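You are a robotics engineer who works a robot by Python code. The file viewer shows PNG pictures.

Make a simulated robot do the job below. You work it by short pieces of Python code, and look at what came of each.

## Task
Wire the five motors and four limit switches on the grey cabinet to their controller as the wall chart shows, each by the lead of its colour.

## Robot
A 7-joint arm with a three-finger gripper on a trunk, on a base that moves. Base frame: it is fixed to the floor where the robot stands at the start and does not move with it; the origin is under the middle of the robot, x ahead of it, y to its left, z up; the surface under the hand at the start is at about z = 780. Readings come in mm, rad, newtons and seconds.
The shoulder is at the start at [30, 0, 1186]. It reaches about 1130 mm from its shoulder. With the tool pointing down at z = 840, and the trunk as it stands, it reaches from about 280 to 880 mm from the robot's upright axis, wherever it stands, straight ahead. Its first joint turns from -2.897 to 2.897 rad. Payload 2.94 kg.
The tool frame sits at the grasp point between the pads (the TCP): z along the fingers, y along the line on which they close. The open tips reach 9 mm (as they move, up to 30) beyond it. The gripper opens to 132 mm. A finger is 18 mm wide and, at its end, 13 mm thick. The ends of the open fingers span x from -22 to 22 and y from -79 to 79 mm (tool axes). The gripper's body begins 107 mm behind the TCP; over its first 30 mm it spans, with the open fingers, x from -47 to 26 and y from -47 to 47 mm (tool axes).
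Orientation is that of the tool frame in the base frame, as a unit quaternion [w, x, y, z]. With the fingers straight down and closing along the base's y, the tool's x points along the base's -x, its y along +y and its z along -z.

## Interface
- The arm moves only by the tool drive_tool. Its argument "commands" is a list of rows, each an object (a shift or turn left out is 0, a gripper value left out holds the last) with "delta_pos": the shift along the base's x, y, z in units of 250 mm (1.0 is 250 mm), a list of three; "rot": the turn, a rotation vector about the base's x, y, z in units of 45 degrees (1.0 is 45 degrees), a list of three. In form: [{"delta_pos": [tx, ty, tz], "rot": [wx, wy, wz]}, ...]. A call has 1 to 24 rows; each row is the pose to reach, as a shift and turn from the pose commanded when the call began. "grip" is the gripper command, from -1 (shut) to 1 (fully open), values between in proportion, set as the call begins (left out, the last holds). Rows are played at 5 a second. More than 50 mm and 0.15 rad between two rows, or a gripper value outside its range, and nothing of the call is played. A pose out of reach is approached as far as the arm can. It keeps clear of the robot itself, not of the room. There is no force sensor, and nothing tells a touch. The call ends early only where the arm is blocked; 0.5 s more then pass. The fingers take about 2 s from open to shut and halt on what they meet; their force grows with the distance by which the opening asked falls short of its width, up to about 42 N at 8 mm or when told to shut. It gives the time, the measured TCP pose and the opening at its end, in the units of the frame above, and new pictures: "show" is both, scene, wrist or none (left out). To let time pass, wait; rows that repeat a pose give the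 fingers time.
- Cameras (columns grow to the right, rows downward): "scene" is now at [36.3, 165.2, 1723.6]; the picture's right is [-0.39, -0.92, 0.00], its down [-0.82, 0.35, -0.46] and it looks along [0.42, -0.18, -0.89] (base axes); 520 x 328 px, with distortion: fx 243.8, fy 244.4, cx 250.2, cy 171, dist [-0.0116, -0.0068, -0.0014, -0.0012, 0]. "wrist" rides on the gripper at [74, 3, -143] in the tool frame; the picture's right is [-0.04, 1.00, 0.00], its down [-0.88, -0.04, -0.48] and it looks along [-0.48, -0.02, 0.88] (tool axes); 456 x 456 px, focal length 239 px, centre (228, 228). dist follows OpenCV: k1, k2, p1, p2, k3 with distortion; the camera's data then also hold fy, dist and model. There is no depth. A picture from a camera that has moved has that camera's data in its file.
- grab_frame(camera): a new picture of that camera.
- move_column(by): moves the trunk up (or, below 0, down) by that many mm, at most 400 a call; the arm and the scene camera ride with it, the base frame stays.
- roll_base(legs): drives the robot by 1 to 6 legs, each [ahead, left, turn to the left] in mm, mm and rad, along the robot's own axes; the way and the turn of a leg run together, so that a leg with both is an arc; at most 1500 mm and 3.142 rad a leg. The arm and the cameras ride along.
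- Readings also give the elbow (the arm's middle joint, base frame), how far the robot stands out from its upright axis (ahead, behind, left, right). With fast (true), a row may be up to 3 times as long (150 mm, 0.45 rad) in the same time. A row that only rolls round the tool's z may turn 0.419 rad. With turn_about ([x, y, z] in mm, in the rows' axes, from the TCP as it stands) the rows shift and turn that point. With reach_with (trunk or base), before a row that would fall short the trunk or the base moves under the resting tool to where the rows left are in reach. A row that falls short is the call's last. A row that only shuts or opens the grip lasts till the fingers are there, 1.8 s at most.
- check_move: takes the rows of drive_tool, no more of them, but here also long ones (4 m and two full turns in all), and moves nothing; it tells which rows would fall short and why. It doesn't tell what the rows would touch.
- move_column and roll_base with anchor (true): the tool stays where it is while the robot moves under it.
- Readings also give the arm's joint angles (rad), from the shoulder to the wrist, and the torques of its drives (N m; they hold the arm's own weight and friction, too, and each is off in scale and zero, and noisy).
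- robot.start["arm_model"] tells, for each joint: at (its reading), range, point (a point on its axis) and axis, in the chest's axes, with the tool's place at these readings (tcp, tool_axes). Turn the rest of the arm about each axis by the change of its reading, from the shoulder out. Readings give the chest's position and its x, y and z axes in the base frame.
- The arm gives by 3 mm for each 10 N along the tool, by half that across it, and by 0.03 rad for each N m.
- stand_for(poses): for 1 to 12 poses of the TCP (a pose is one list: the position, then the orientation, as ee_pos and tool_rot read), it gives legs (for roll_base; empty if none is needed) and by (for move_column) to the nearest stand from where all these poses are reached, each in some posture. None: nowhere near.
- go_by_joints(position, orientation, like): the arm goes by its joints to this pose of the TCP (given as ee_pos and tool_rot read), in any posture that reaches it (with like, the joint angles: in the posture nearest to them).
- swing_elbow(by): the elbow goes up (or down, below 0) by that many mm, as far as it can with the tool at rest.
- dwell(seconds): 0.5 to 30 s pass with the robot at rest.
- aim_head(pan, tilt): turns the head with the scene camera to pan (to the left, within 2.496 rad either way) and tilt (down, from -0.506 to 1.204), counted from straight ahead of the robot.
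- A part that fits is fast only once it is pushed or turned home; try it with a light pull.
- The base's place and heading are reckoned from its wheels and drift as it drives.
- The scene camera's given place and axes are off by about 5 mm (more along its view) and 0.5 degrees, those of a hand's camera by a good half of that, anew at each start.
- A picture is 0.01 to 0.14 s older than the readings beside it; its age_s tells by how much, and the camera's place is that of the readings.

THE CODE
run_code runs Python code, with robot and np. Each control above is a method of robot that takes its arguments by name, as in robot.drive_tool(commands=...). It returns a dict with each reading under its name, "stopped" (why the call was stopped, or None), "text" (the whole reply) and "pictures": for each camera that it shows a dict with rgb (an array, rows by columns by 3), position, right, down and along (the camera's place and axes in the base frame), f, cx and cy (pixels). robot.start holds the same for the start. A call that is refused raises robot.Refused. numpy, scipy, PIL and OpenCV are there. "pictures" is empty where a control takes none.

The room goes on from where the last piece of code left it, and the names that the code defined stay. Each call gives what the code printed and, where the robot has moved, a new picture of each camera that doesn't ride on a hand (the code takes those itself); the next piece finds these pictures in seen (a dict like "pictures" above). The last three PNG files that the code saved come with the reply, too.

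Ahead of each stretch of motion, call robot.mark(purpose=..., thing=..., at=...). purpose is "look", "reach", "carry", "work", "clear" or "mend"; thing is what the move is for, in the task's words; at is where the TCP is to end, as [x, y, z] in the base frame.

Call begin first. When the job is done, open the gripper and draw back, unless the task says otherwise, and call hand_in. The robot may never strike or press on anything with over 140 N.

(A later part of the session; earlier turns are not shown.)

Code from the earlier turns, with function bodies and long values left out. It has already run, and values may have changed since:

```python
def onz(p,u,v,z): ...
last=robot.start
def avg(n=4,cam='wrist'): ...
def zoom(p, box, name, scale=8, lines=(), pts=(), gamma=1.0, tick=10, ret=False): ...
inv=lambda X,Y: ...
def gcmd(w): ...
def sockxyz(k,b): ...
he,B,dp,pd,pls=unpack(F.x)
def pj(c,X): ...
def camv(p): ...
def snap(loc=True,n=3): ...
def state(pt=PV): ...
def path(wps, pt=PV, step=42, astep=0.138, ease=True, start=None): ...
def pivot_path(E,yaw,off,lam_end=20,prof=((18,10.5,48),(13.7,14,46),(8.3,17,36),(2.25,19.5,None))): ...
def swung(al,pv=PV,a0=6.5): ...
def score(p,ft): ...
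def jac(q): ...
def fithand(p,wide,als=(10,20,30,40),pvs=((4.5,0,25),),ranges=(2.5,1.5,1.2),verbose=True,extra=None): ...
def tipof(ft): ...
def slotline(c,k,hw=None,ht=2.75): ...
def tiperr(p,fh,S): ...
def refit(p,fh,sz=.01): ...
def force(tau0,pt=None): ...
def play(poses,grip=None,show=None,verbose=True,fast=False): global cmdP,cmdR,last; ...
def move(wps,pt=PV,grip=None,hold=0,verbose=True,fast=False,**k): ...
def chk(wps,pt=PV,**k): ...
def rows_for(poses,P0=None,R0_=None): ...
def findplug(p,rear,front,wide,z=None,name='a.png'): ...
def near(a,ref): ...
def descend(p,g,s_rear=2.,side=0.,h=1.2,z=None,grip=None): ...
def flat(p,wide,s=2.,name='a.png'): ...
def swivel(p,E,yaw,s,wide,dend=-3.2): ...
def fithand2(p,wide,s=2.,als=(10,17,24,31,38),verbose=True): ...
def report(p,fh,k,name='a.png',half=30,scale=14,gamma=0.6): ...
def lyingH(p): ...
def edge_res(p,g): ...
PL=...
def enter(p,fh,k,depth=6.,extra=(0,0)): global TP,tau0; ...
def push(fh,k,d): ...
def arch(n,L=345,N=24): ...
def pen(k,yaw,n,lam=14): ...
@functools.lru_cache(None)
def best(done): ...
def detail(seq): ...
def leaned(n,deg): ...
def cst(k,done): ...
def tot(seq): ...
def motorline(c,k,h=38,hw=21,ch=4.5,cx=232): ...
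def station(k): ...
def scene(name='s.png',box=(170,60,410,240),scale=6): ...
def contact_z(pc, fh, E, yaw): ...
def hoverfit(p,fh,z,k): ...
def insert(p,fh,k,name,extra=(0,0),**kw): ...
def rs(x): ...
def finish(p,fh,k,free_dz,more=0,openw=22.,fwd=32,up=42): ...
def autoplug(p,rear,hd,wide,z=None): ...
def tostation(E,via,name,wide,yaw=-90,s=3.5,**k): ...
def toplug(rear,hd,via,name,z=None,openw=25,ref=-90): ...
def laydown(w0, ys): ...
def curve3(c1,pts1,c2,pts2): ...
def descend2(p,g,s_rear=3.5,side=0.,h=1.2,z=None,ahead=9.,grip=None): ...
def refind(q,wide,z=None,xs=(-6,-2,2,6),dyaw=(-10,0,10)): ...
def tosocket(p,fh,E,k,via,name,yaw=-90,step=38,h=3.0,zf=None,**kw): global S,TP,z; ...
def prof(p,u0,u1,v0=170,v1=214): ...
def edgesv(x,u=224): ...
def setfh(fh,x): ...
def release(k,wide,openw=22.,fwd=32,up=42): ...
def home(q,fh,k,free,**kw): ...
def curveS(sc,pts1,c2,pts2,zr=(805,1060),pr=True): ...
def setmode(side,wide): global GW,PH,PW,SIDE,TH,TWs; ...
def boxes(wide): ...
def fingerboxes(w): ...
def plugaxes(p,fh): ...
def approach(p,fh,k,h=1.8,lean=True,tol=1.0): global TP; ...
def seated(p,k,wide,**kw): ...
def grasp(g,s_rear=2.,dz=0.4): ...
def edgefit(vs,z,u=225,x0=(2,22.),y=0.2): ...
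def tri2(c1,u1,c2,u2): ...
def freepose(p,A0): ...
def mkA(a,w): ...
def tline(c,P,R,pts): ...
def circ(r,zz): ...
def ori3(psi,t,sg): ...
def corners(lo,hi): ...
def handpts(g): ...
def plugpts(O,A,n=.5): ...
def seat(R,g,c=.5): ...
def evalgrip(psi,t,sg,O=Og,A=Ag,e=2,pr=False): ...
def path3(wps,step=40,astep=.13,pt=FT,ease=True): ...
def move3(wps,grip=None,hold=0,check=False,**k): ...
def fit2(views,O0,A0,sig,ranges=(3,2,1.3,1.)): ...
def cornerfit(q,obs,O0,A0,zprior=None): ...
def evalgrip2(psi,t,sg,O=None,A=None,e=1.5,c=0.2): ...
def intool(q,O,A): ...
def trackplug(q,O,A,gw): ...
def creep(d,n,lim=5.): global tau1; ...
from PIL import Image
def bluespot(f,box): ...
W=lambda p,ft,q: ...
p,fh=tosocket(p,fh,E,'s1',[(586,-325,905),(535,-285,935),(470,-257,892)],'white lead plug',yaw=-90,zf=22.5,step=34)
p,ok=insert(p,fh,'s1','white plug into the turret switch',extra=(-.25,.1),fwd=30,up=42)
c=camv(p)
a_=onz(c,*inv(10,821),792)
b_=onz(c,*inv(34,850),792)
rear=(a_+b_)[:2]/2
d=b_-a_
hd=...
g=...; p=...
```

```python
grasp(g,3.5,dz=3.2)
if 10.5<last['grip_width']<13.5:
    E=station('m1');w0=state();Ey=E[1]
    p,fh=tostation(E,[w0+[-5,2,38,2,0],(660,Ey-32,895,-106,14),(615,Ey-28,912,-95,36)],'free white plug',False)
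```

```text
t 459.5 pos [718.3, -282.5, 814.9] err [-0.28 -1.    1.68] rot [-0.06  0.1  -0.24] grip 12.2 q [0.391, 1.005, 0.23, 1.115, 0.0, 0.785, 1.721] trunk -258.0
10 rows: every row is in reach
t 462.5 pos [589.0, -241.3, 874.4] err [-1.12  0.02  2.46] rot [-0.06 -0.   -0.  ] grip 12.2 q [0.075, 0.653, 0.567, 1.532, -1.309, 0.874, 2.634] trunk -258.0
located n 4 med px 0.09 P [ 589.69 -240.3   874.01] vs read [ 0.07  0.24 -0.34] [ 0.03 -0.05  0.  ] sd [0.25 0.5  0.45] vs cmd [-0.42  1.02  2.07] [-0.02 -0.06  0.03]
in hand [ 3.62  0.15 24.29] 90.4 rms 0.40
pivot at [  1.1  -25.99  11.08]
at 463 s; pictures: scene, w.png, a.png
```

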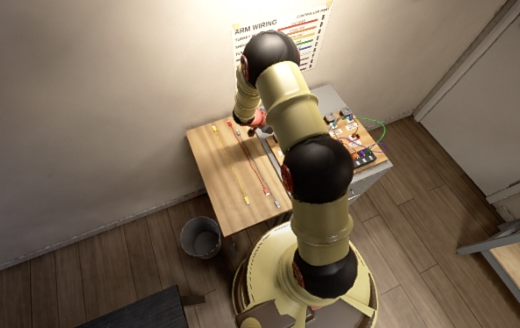

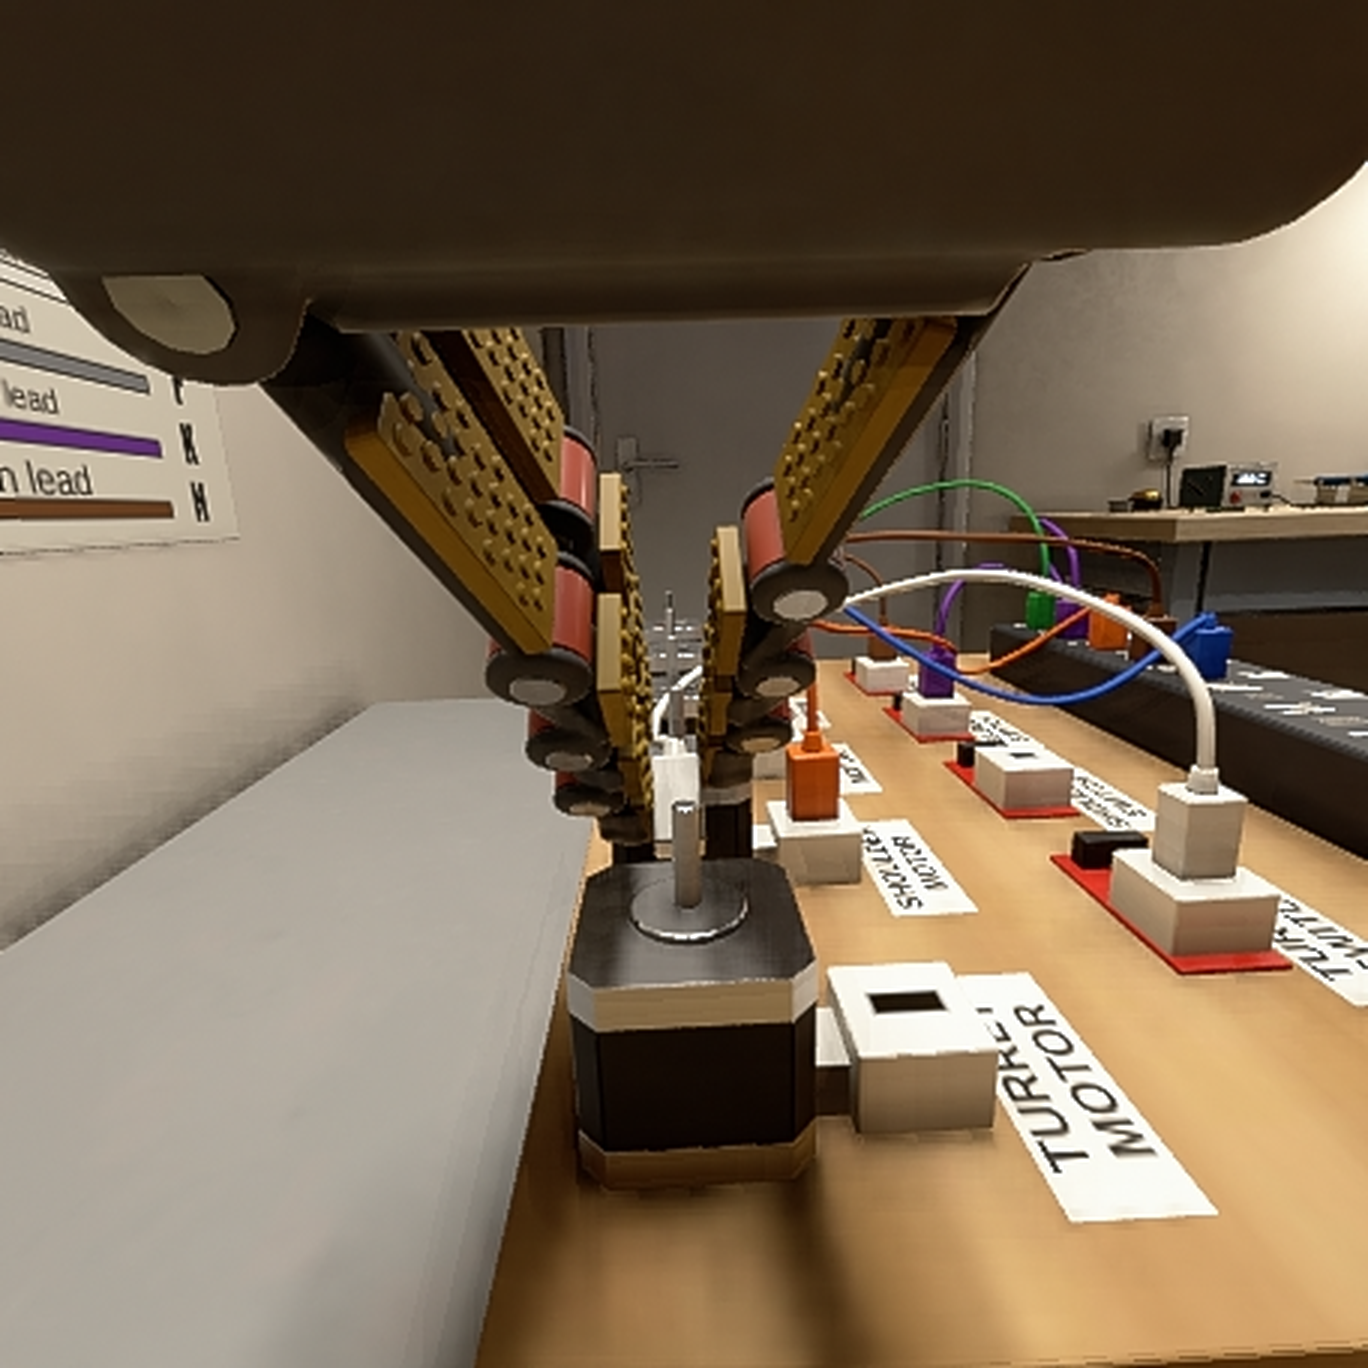

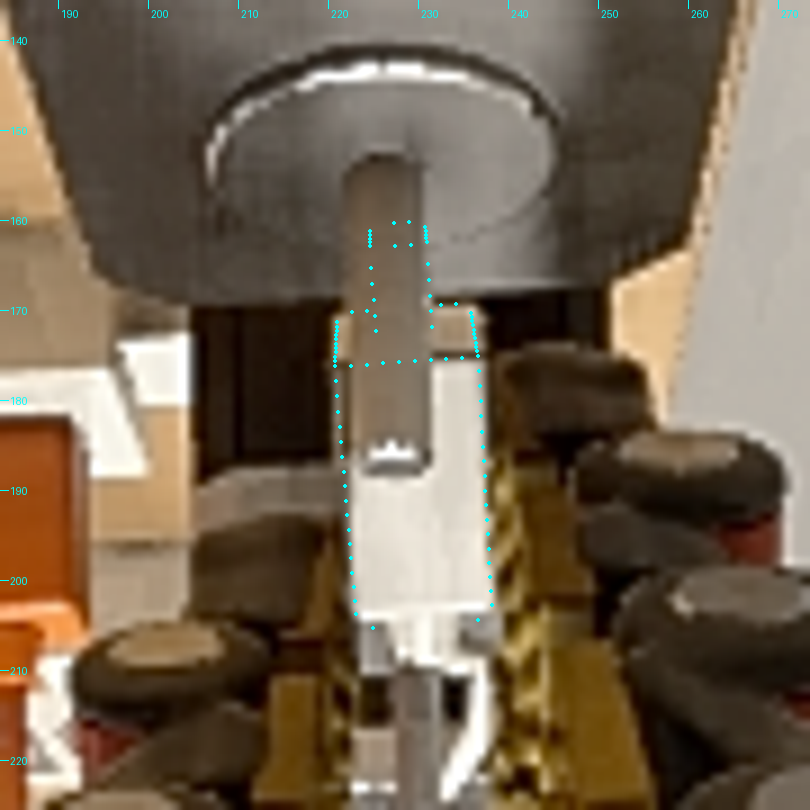

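```python
robot.mark(purpose='work',thing='free white plug',at=list(E+[0,0,50]))
p,fh=swivel(p,E,-90,4.0,False,-2.2)
prof(p,223,225,170,216);print(edgesv(fh['x'],224))
```

```text
t 465.3 pos [586.9, -229.7, 886.5] err [-1.72 -4.9   0.76] rot [-0.94  0.25  0.04] grip 12.2 q [0.232, 0.583, 0.403, 1.653, -0.749, 0.538, 1.995] trunk -271.0
located n 12 med px 0.06 P [ 587.66 -228.6   886.67] vs read [ 0.29  0.73 -0.08] [-0.05 -0.02 -0.02] sd [0.19 0.31 0.58] vs cmd [-0.95 -3.79  0.93] [-0.93  0.21  0.04]
in hand [ 1.12 -0.65 22.4 ] alpha 34.7 rms 0.43 [0.42 0.36 0.19 0.7 ]
tongue top root/tip (back,up) [(np.float64(-1.6), np.float64(3.5)), (np.float64(-3.4), np.float64(-4.0))]
170 [90 84 78] | 171 [88 82 76] | 172 [86 80 74] | 173 [81 76 69] | 174 [68 63 57] | 175 [58 52 47] | 176 [69 63 58] | 177 [66 60 53] | 178 [35 27 19] | 179 [55 46 36] | 180 [53 43 32] | 181 [52 43 32] | 182 [56 46 34] | 183 [58 48 35] | 184 [58 48 36] | 185 [62 51 39] | 186 [64 53 41] | 187 [66 54 43] | 188 [68 56 44] | 189 [71 60 48] | 190 [74 62 50] | 191 [76 64 52] | 192 [70 59 46] | 193 [71 60 48] | 194 [70 59 48] | 195 [70 59 48] | 196 [71 60 49] | 197 [72 60 50] | 198 [69 58 48] | 199 [99 90 78] | 200 [187 177 163] | 201 [208 198 182] | 202 [201 190 173] | 203 [202 192 175] | 204 [195 185 168] | 205 [195 185 169] | 206 [191 181 165] | 207 [185 174 158] | 208 [178 167 150] | 209 [168 157 139] | 210 [189 177 159] | 211 [105  93  78] | 212 [29 16  4] | 213 [25  9  1] | 214 [70 50 27] | 215 [106  83  55] | 
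[171.01 175.66 199.82 210.52]
at 465 s; pictures: scene, a.png
```

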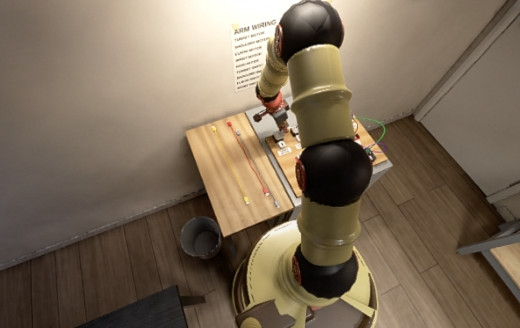

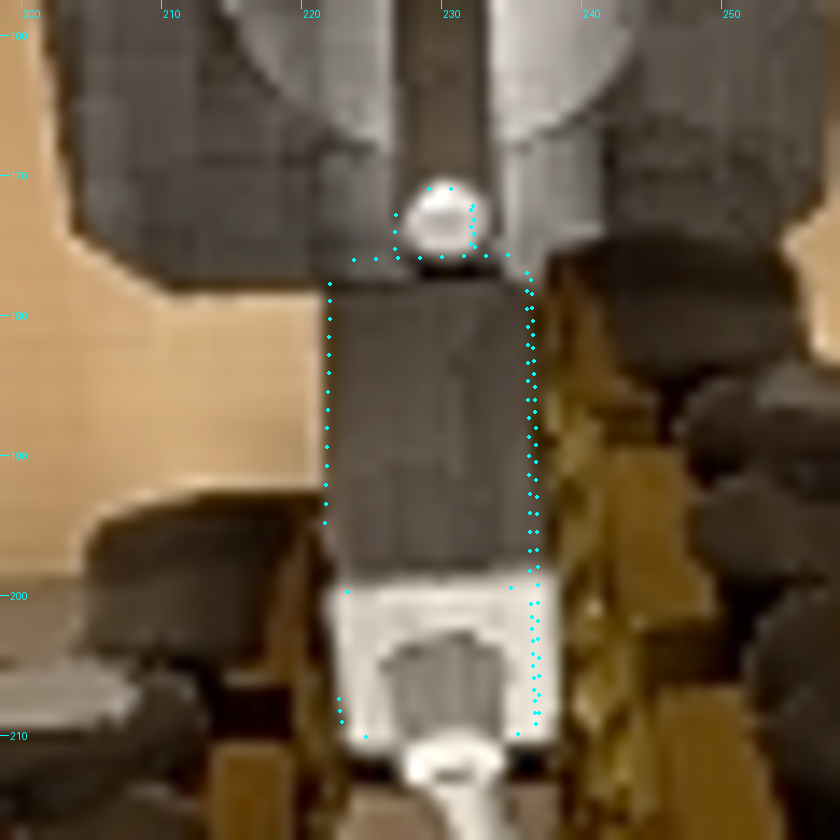

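```python
xa=edgefit([np.nan,177.6,199.4,210.9],22.4,224,x0=(1.,27.),y=.1)
need=(xa[1]-19)/2.7;print(need)
if need>1:
    move([state()+[0,min(need,3.5),0,0,0]],step=3,ease=False)
    p=snap();prof(p,223,225,172,216);zoom(p,(200,160,260,220),'a.png',14,gamma=.7)
```

```text
z 22.4 x,alpha [ 0.98 29.05] res [-0.5  -0.14  0.7 ]
3.7239622413422633
t 466.2 pos [587.9, -225.6, 887.2] err [-0.72 -4.3   1.46] rot [-0.95  0.11  0.15] grip 12.2 q [0.225, 0.579, 0.405, 1.656, -0.747, 0.538, 2.0] trunk -271.0
located n 12 med px 0.05 P [ 587.4  -223.9   887.44] vs read [-0.55  0.55  0.26] [-0.02  0.01  0.  ] sd [0.19 0.32 0.59] vs cmd [-1.22 -2.59  1.7 ] [-0.95  0.11  0.09]
172 [81 75 68] | 173 [55 50 43] | 174 [76 71 64] | 175 [65 59 53] | 176 [56 50 44] | 177 [48 43 37] | 178 [45 40 34] | 179 [40 34 28] | 180 [36 28 22] | 181 [38 27 20] | 182 [40 28 20] | 183 [42 30 20] | 184 [43 30 20] | 185 [43 30 19] | 186 [47 34 22] | 187 [51 37 25] | 188 [51 37 25] | 189 [57 44 31] | 190 [60 46 33] | 191 [62 49 34] | 192 [54 41 26] | 193 [50 37 24] | 194 [48 36 24] | 195 [50 38 26] | 196 [48 38 26] | 197 [44 33 23] | 198 [99 90 77] | 199 [188 179 165] | 200 [211 200 185] | 201 [203 192 176] | 202 [200 190 174] | 203 [201 191 175] | 204 [200 190 175] | 205 [196 187 171] | 206 [193 184 168] | 207 [191 181 165] | 208 [179 168 152] | 209 [179 169 152] | 210 [184 174 157] | 211 [186 176 160] | 212 [176 169 157] | 213 [46 35 25] | 214 [31 18  8] | 215 [37 22  9] |
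at 466 s; pictures: scene, a.png
```

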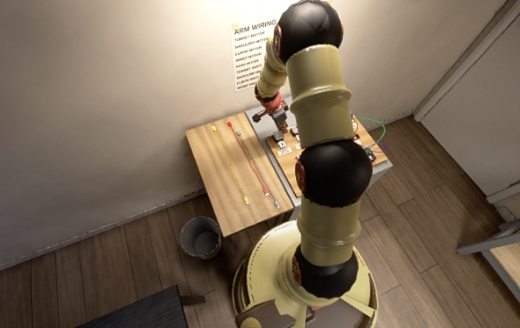

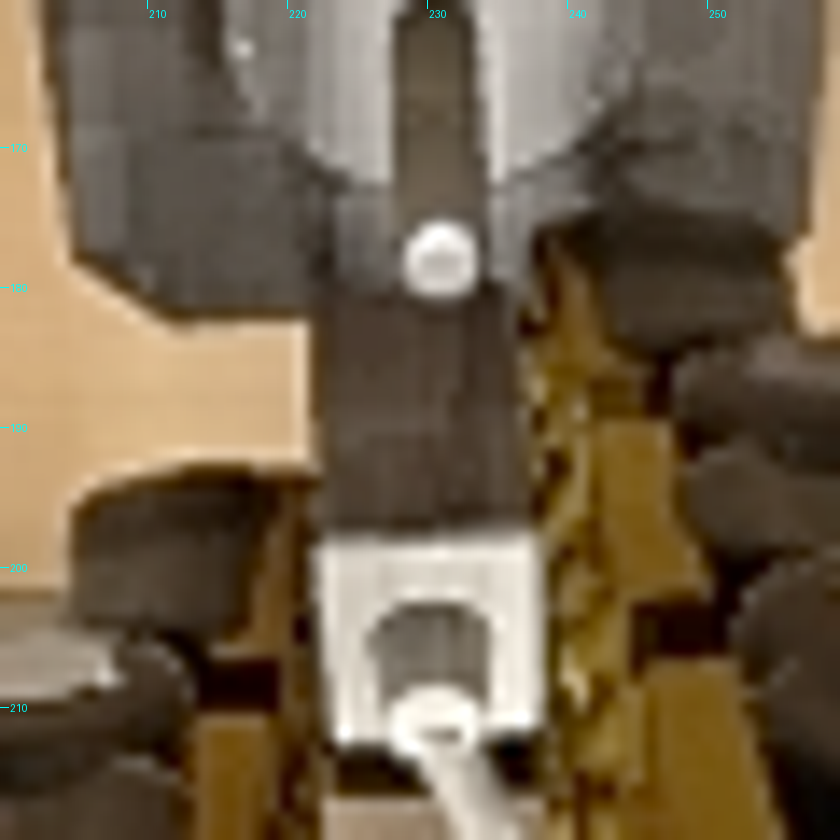

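```python
xa=edgefit([np.nan,180.2,198.2,212.5],22.4,224,x0=(1.,19.),y=.1)
fh=setfh(fh,[xa[0],.15,22.4,np.radians(xa[1]),0,0])
p,fh=tosocket(p,fh,E,'G',[(590,-255,930,-88),(575,-300,1070,-62),(475,-352,1070,-30),(376,-360,965,-5)],'free white plug',yaw=0,zf=22.4,step=38)
sc=scene('s.png',(280,90,400,200),9)
```

```text
z 22.4 x,alpha [ 0.91 18.75] res [-0.27 -0.19  0.49]
19 rows: every row is in reach
t 471.2 pos [350.8, -354.9, 892.6] err [-1.65 -0.89  1.21] rot [0.21 0.15 0.05] grip 12.2 q [0.979, 0.157, 0.803, 1.826, 0.969, 0.311, -1.902] trunk -271.0
located n 22 med px 0.14 P [ 351.36 -354.91  892.75] vs read [ 0.94 -0.2  -0.5 ] [ 0.05  0.05 -0.1 ] sd [0.09 0.09 0.08] vs cmd [-1.09 -0.91  1.35] [ 0.21  0.26 -0.13]
[(19.1, 1.3, 2.19), (19.4, 1.2, 2.17), (19.4, 1.2, 2.16), (19.6, 1.2, 2.15), (20.3, 1.0, 2.11)] -> [ 1.31 -0.26 22.4 ] 19.1
G tip err [-0.87 -1.31  4.21] axis tilt [-1.61 -0.11] yaw -0.1
at 471 s; pictures: scene, w.png, a.png, s.png
```

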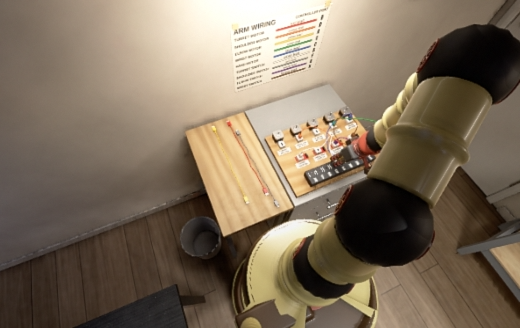

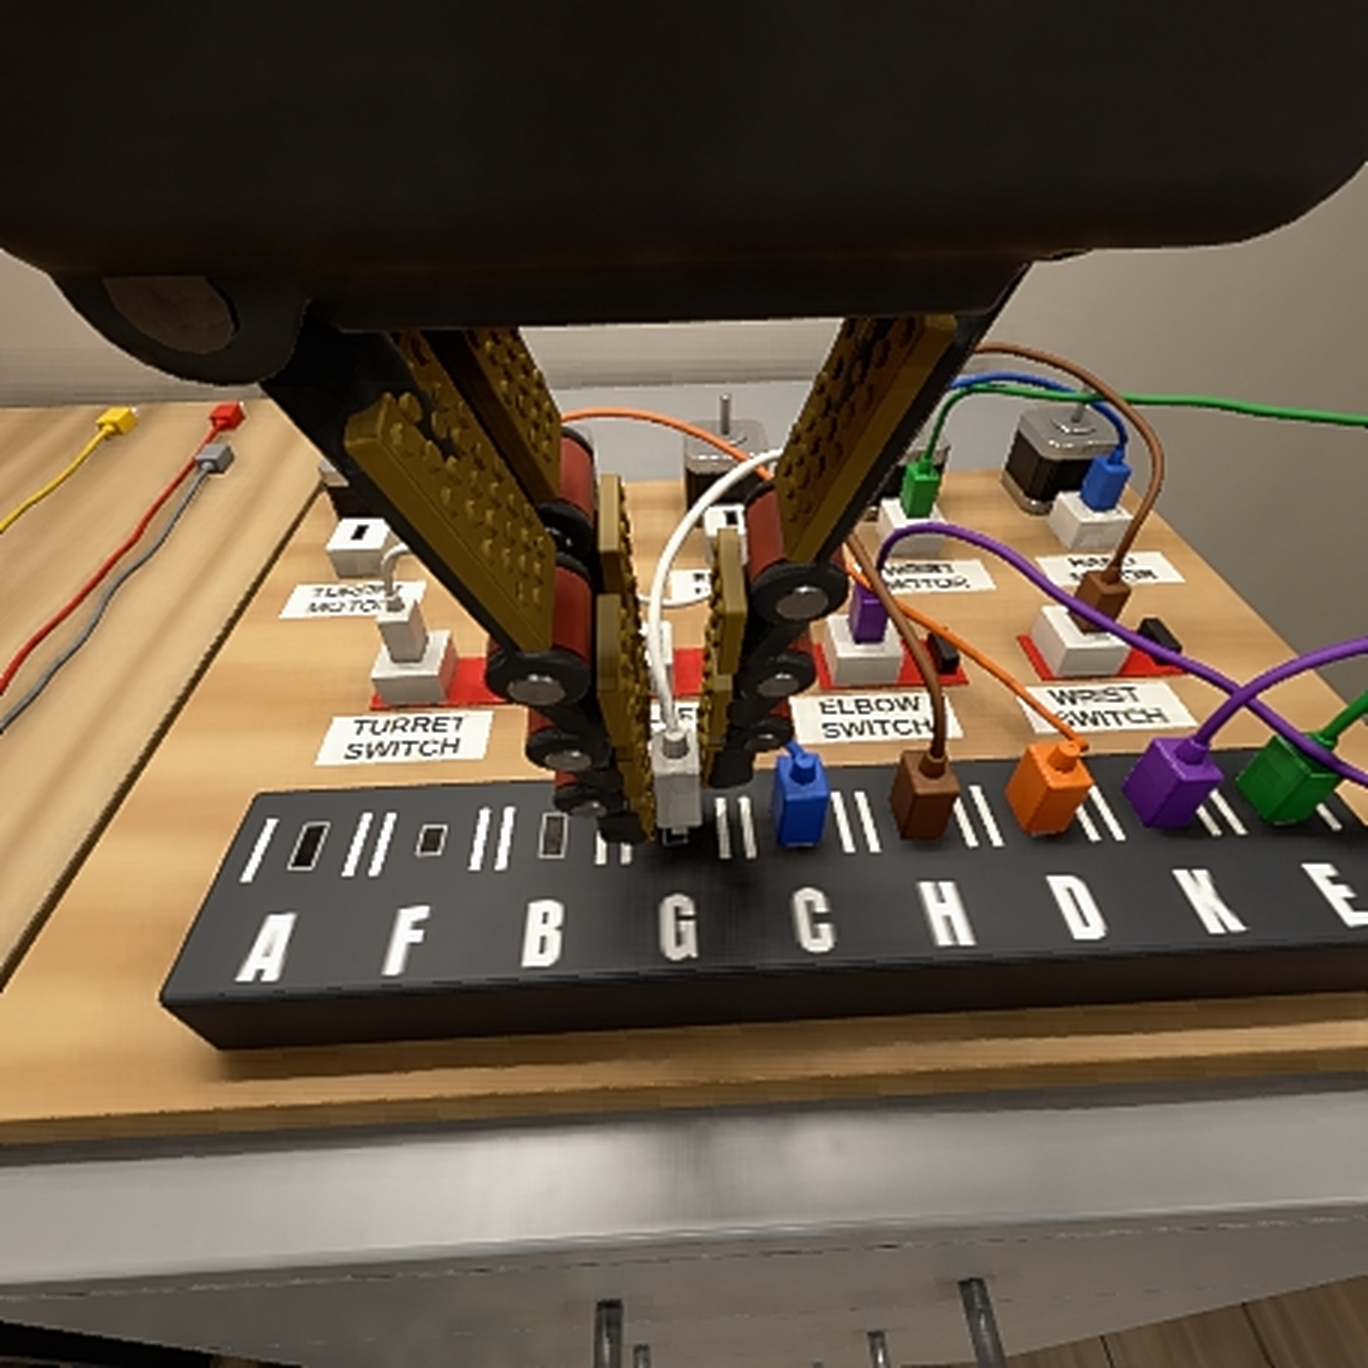

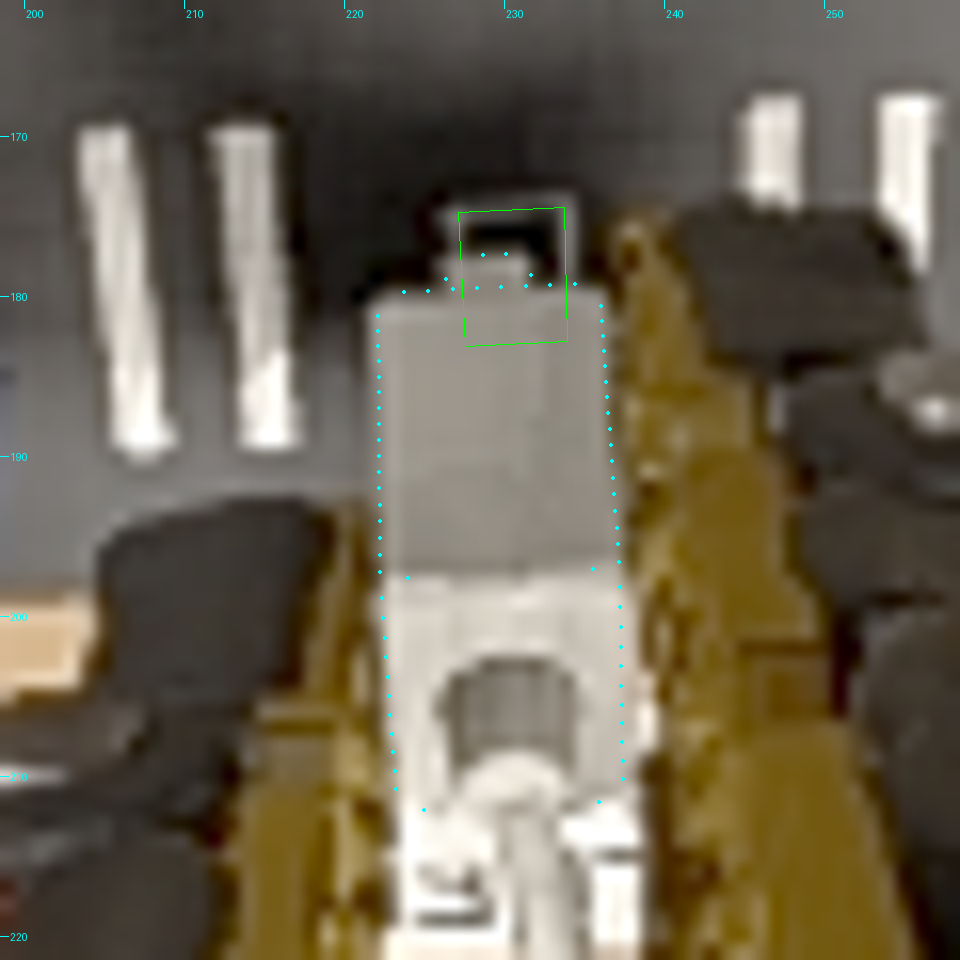

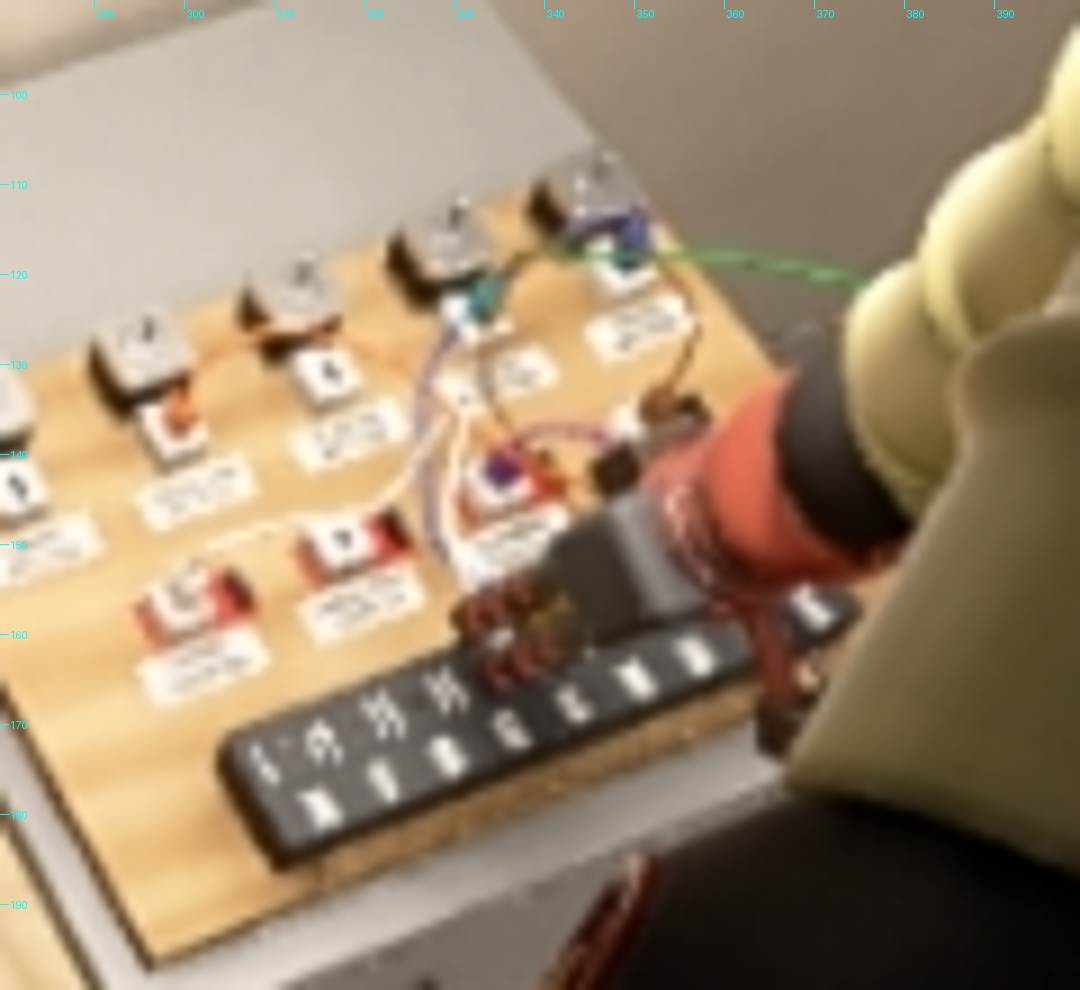

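```python
p=approach(p,fh,'G',h=1.7)
e=report(p,fh,'G',scale=16)
```

```text
t 471.9 pos [350.2, -353.5, 890.3] err [-1.69 -0.8   1.58] rot [-0.34 -0.09 -0.16] grip 12.2 q [0.991, 0.105, 0.89, 1.785, 1.058, 0.323, -1.998] trunk -271.0
located n 21 med px 0.12 P [ 351.5  -353.54  891.  ] vs read [ 0.85 -0.7   0.75] [ 0.11  0.04 -0.02] sd [0.08 0.09 0.08] vs cmd [-0.4  -0.85  2.28] [-0.21 -0.03 -0.15]
G tip err [ 0.95 -0.32  2.65] axis tilt [ 0.29 -0.53] yaw -0.1
at 472 s; pictures: scene, a.png
```

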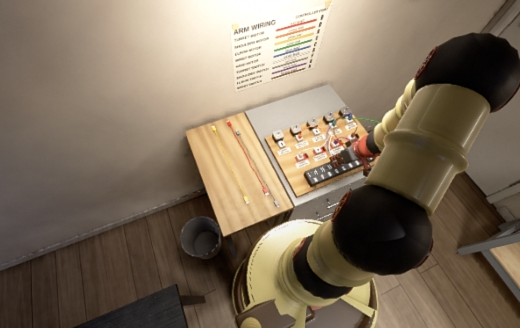

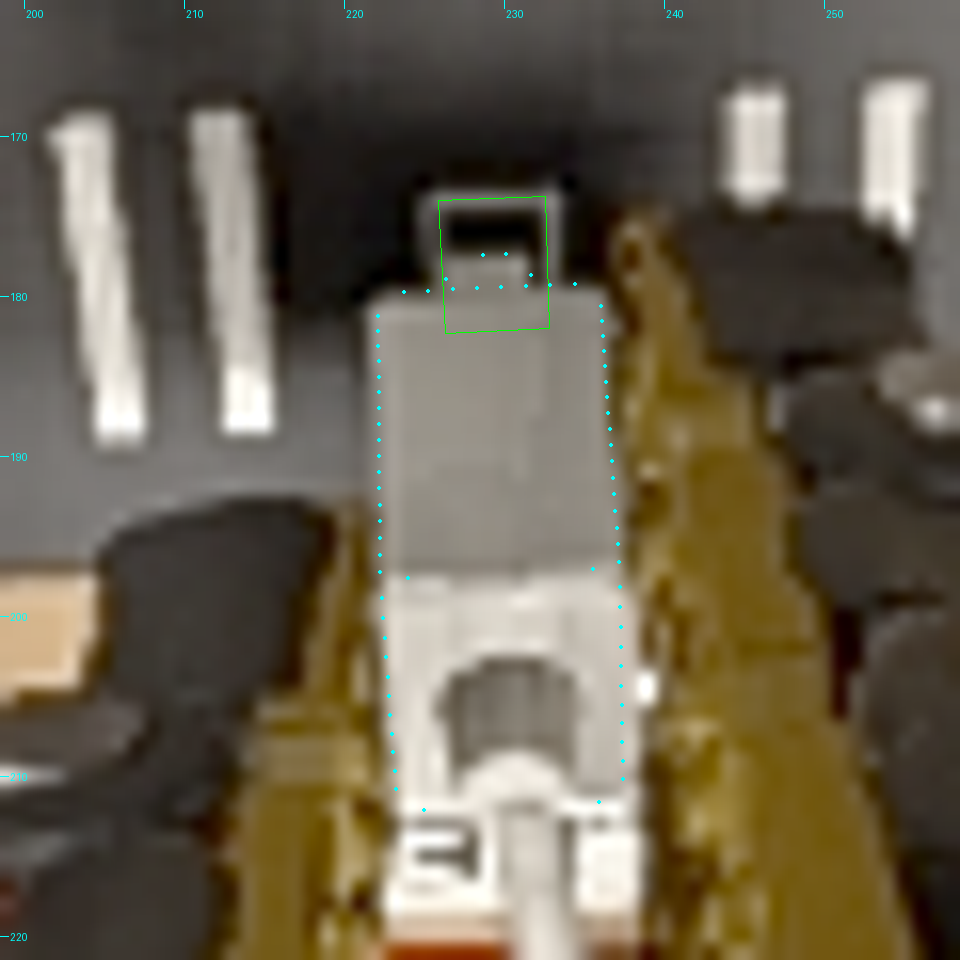

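```python
p,ok=insert(p,fh,'G','white plug into port G',extra=(-.15,0),openw=18,fwd=28,up=42)
print(ok,last['grip_width'])
sc=scene('s.png',(280,90,400,200),9)
```

```text
located n 22 med px 0.13 P [ 350.36 -353.26  885.93] vs read [ 0.13 -1.14 -0.65] [ 0.08  0.01 -0.12] sd [0.09 0.08 0.08] vs cmd [-0.43 -0.88  6.36] [-0.1  -0.1  -0.06]
G tip err [-0.12  0.07 -2.41] axis tilt [ 0.36 -0.42] yaw -0.0
F [0.55 0.53 6.15]
located n 22 med px 0.20 P [ 350.24 -353.47  881.16] vs read [ 1.65 -0.32  1.05] [ 0.03  0.02 -0.07] sd [0.09 0.08 0.07] vs cmd [-0.55 -1.09 12.27] [-0.21 -0.47 -0.15]
G tip err [ 0.09 -0.24 -7.13] axis tilt [ 0.73 -0.53] yaw -0.1
F [-2.32  1.31 24.66]
located n 21 med px 0.18 P [ 350.66 -353.49  881.32] vs read [ 1.02 -0.41  0.83] [ 0.17 -0.06 -0.09] sd [0.09 0.08 0.08] vs cmd [-0.13 -1.12  0.94] [-0.23  0.03 -0.17]
G tip err [ 0.06 -0.29 -7.03] axis tilt [ 0.23 -0.55] yaw -0.1
F [ 0.86 -3.   -4.48]
t 477.6 pos [313.7, -352.1, 923.0] err [-1.09  0.34  1.11] rot [ 0.   -0.09 -0.1 ] grip 18.0 q [1.068, 0.026, 0.843, 1.88, 0.949, 0.37, -1.958] trunk -271.0
located n 18 med px 0.10 P [ 314.89 -352.53  923.69] vs read [ 1.11 -0.51  0.17] [ 0.07  0.01 -0.08] sd [0.21 0.16 0.14] vs cmd [ 0.09 -0.1   1.8 ] [ 0.12 -0.08 -0.22]
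G seat offset [ 0.01 -0.19  1.35] tilt [ 0.92 -0.81] sd [0.29 0.16 0.55] rms 0.26
True 18.0
at 478 s; pictures: scene, b.png, w.png, s.png
```

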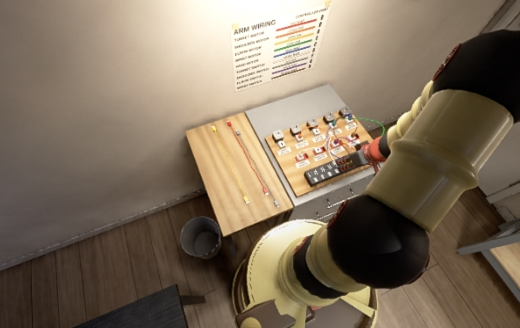

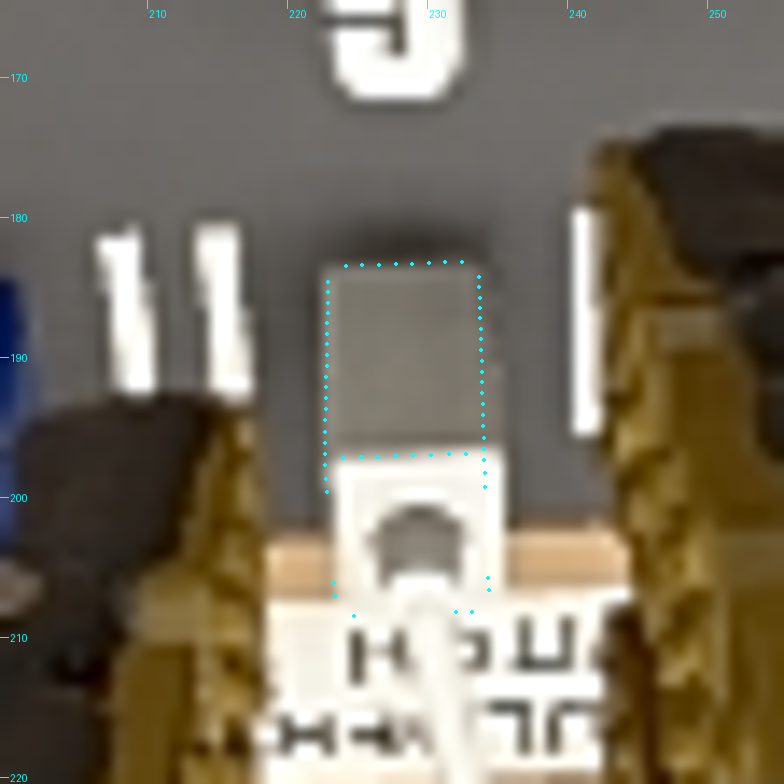

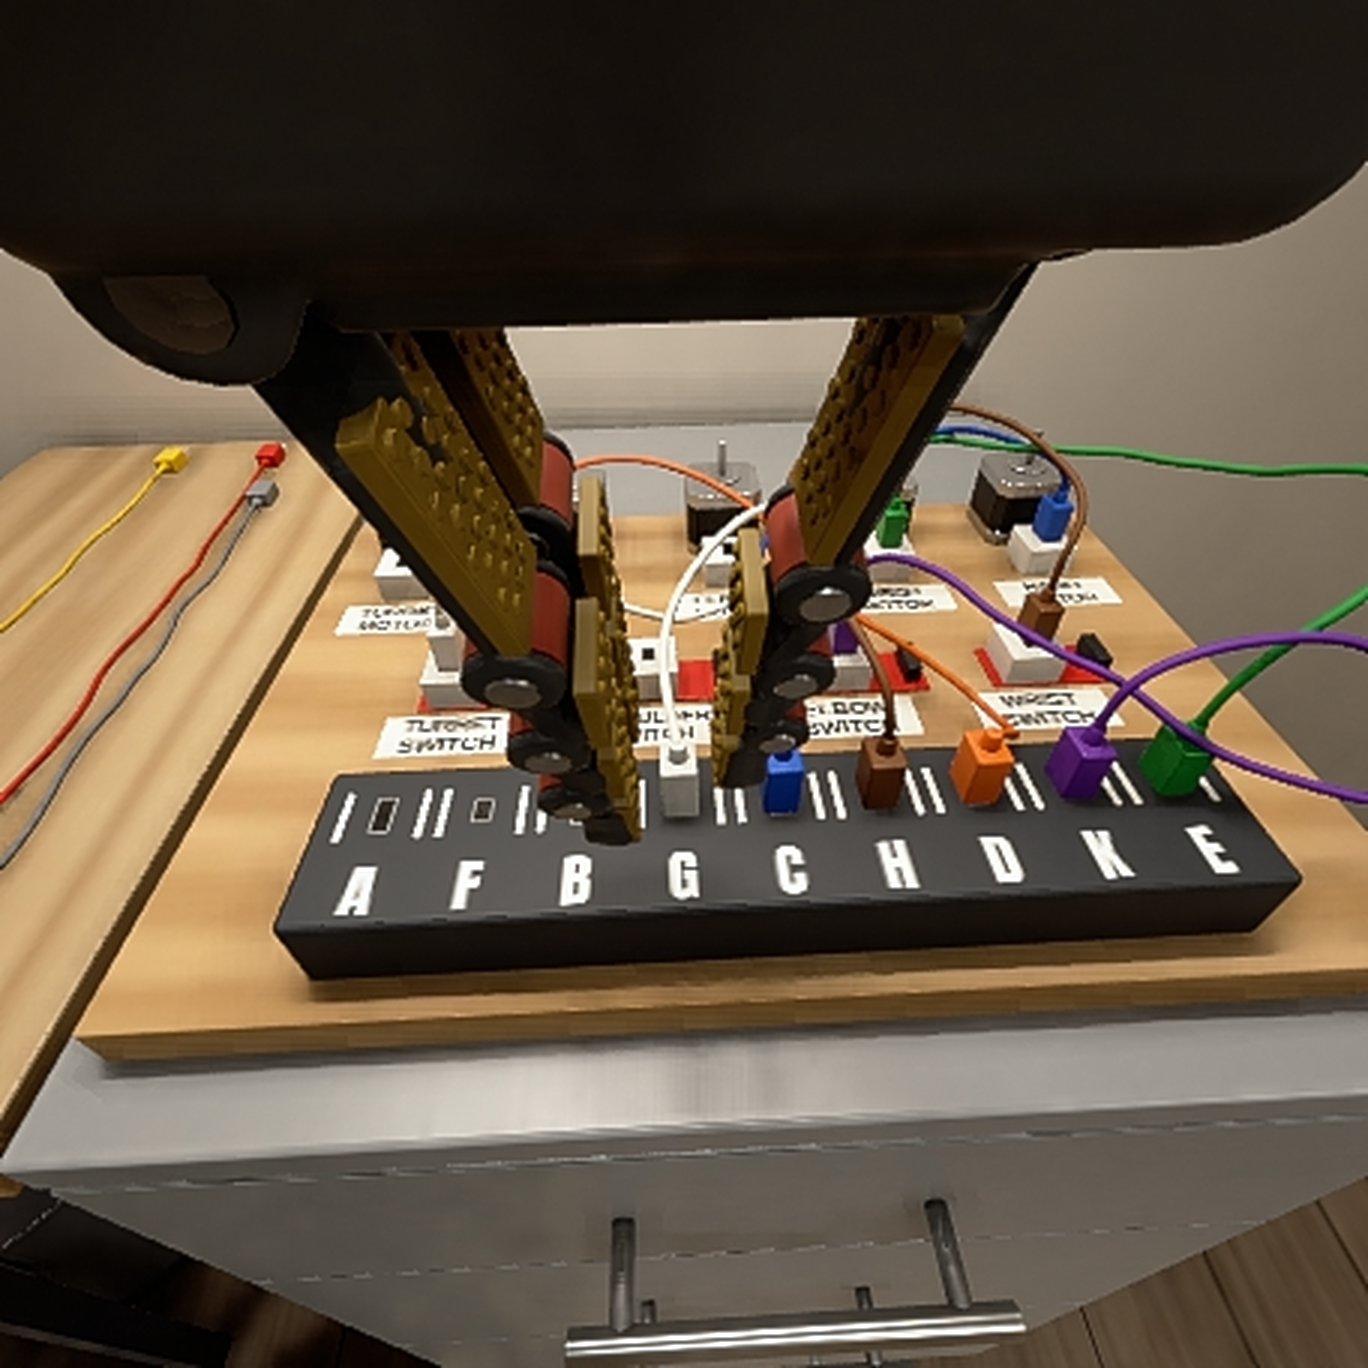

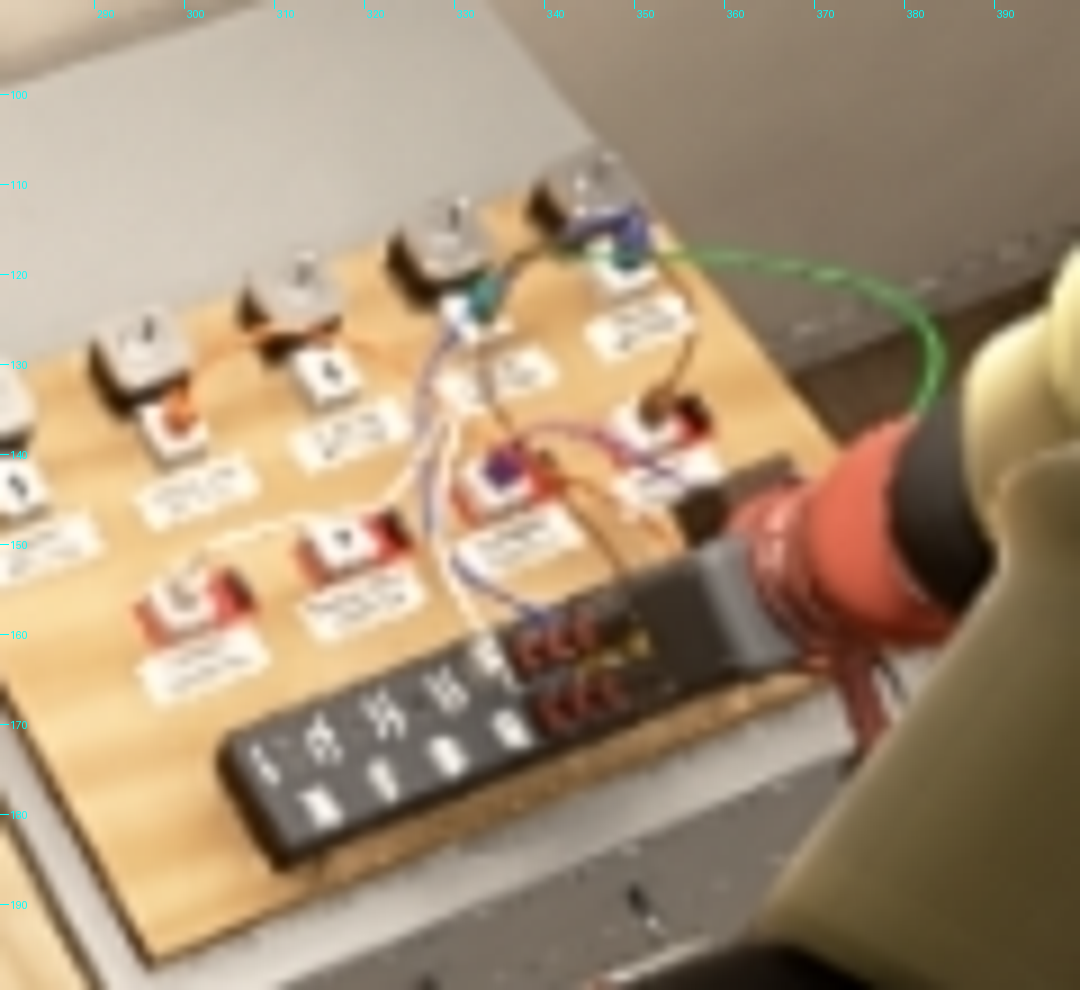

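```python
p=snap(n=6)
ims=[]
for k,wd in (('G',False),('C',True),('H',False),('D',True),('K',False),('E',True)):
    g_=seated(p,k,wd,draw='t.png');ims.append(Image.open('t.png').resize((450,450)).rotate(180))
M_=Image.new('RGB',(1350,900))
for i,im in enumerate(ims): M_.paste(im,((i%3)*450,(i//3)*450))
M_.save('a.png')
import os;os.remove('t.png')
prof(p,226,231,176,210)
c=camv(p)
for k in 'GCHDKE':
    S=sockxyz(k,B);print(k,pj(c,S+[-7.48,0,0]),pj(c,S+[-7.48,0,PL]))
```

```text
located n 18 med px 0.10 P [ 314.88 -352.53  923.69] vs read [ 1.11 -0.51  0.17] [ 0.07  0.01 -0.08] sd [0.21 0.16 0.14] vs cmd [ 0.09 -0.09  1.8 ] [ 0.12 -0.08 -0.22]
G seat offset [ 0.   -0.17  1.39] tilt [ 0.88 -0.74] sd [0.29 0.16 0.54] rms 0.27
C seat offset [ 0.02 -0.02  0.76] tilt [ 0.07 -0.75] sd [0.29 0.15 0.54] rms 0.16
H seat offset [0.09 0.12 0.05] tilt [-0.94 -0.54] sd [0.26 0.15 0.46] rms 0.18
D seat offset [ 0.03  0.06 -0.38] tilt [-0.68  0.25] sd [0.25 0.17 0.43] rms 0.35
K seat offset [0.21 0.08 0.38] tilt [-0.49 -0.56] sd [0.23 0.17 0.4 ] rms 0.27
E seat offset [-0.02 -0.02  0.02] tilt [-0.22  1.26] sd [0.21 0.18 0.36] rms 0.23
176 [90 86 82] | 177 [84 81 77] | 178 [80 78 74] | 179 [75 72 68] | 180 [62 58 55] | 181 [47 43 39] | 182 [37 33 28] | 183 [47 43 36] | 184 [102  98  90] | 185 [97 92 83] | 186 [97 92 83] | 187 [98 93 83] | 188 [101  96  86] | 189 [103  98  88] | 190 [104  99  89] | 191 [104  99  89] | 192 [106 100  90] | 193 [105  99  89] | 194 [106 100  89] | 195 [104  97  87] | 196 [95 89 78] | 197 [170 164 152] | 198 [250 247 237] | 199 [239 236 224] | 200 [247 244 234] | 201 [154 150 138] | 202 [126 120 107] | 203 [122 115 102] | 204 [131 123 110] | 205 [148 142 130] | 206 [232 228 218] | 207 [242 238 226] | 208 [234 230 216] | 209 [242 237 224] | 
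G [228.48 182.3 ] [228.92 196.38]
C [195.12 183.85] [193.43 197.98]
H [161.98 185.39] [158.18 199.58]
D [129.05 186.93] [123.16 201.16]
K [ 96.32 188.45] [ 88.39 202.73]
E [ 63.8  189.97] [ 53.84 204.3 ]
at 478 s; pictures: a.png
```

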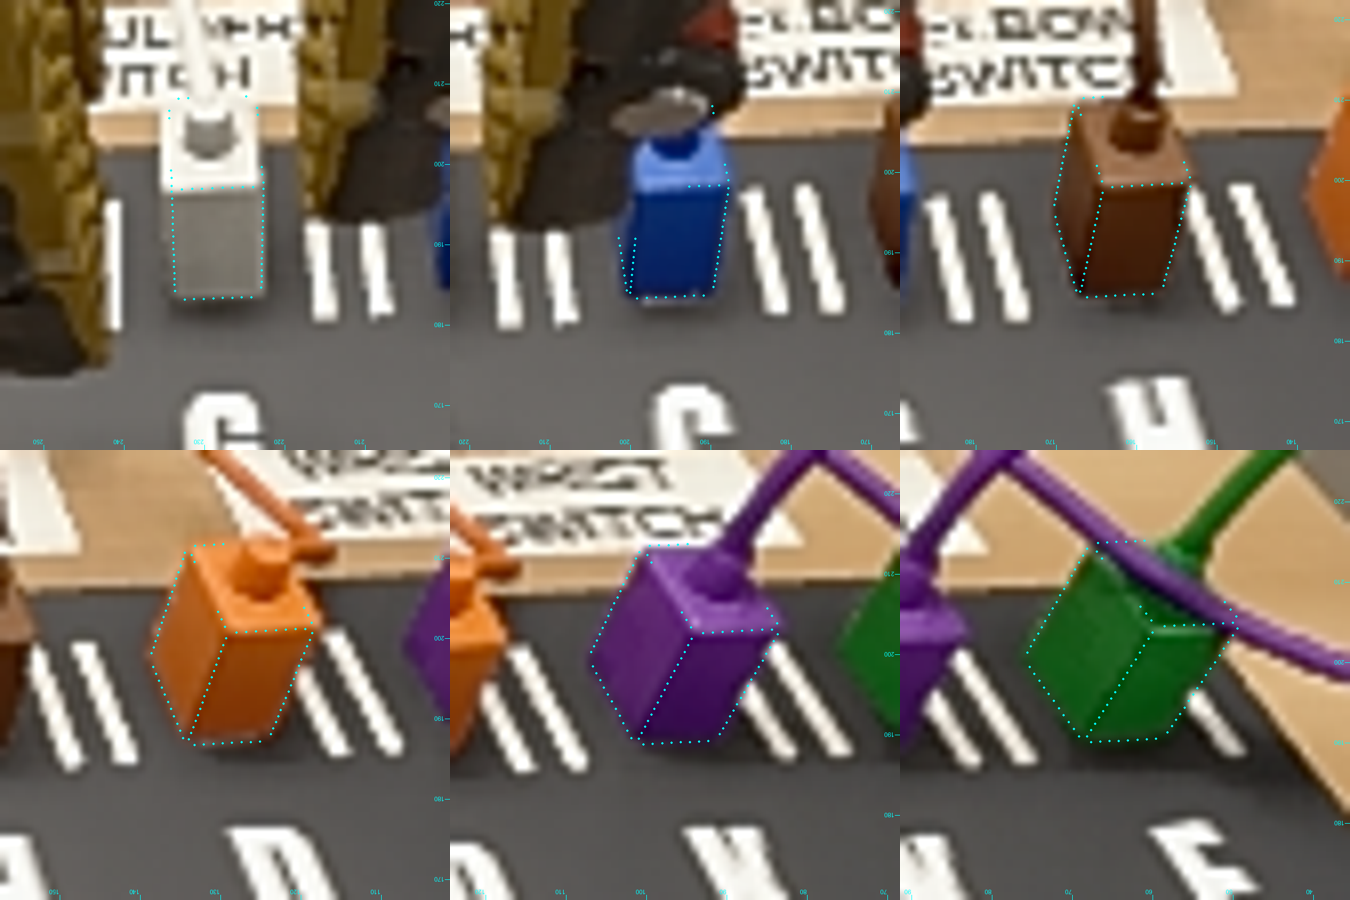

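```python
sc=avg(8,'scene');zoom(sc,(292,122,348,170),'s.png',18,tick=5)
c2=camv(p)
print('lower');curveS(sc,[(310,147.7),(315,146.8),(320,146),(322.5,144.5),(325,141)],c2,[(560,585),(625,607),(660,616),(692,620),(725,610),(770,570),(790,520)],zr=(803,960))
print('upper');curveS(sc,[(332,159),(330,154),(328.5,149),(328.7,143),(330,137)],c2,[(678,745),(670,690),(668,640),(678,595),(700,556),(730,528),(760,510),(790,505)],zr=(830,990))
print('orange');curveS(sc,[(302,130),(308,126.7),(316,126.5),(322,129)],c2,[(560,480),(580,465),(620,458),(680,472),(720,488),(755,508)],zr=(830,990))
```

```text
lower
(310, 147.7) [ 461. -301.  852.] 5.4
(315, 146.8) [ 454. -321.  856.] 0.1
(320, 146) [ 455. -350.  844.] 0.0
(322.5, 144.5) [ 460. -367.  839.] 0.1
(325, 141) [ 470. -386.  842.] 0.1
upper
(332, 159) [ 371. -353.  863.] 0.2
(330, 154) [ 391. -352.  874.] 0.0
(328.5, 149) [ 411. -355.  880.] 0.1
(328.7, 143) [ 433. -366.  889.] 0.2
(330, 137) [ 456. -386.  891.] 0.1
orange
(302, 130) [ 548. -306.  869.] 0.0
(308, 126.7) [ 551. -337.  872.] 0.1
(316, 126.5) [ 545. -377.  862.] 0.1
(322, 129) [ 523. -396.  860.] 0.1
at 478 s; pictures: s.png
```

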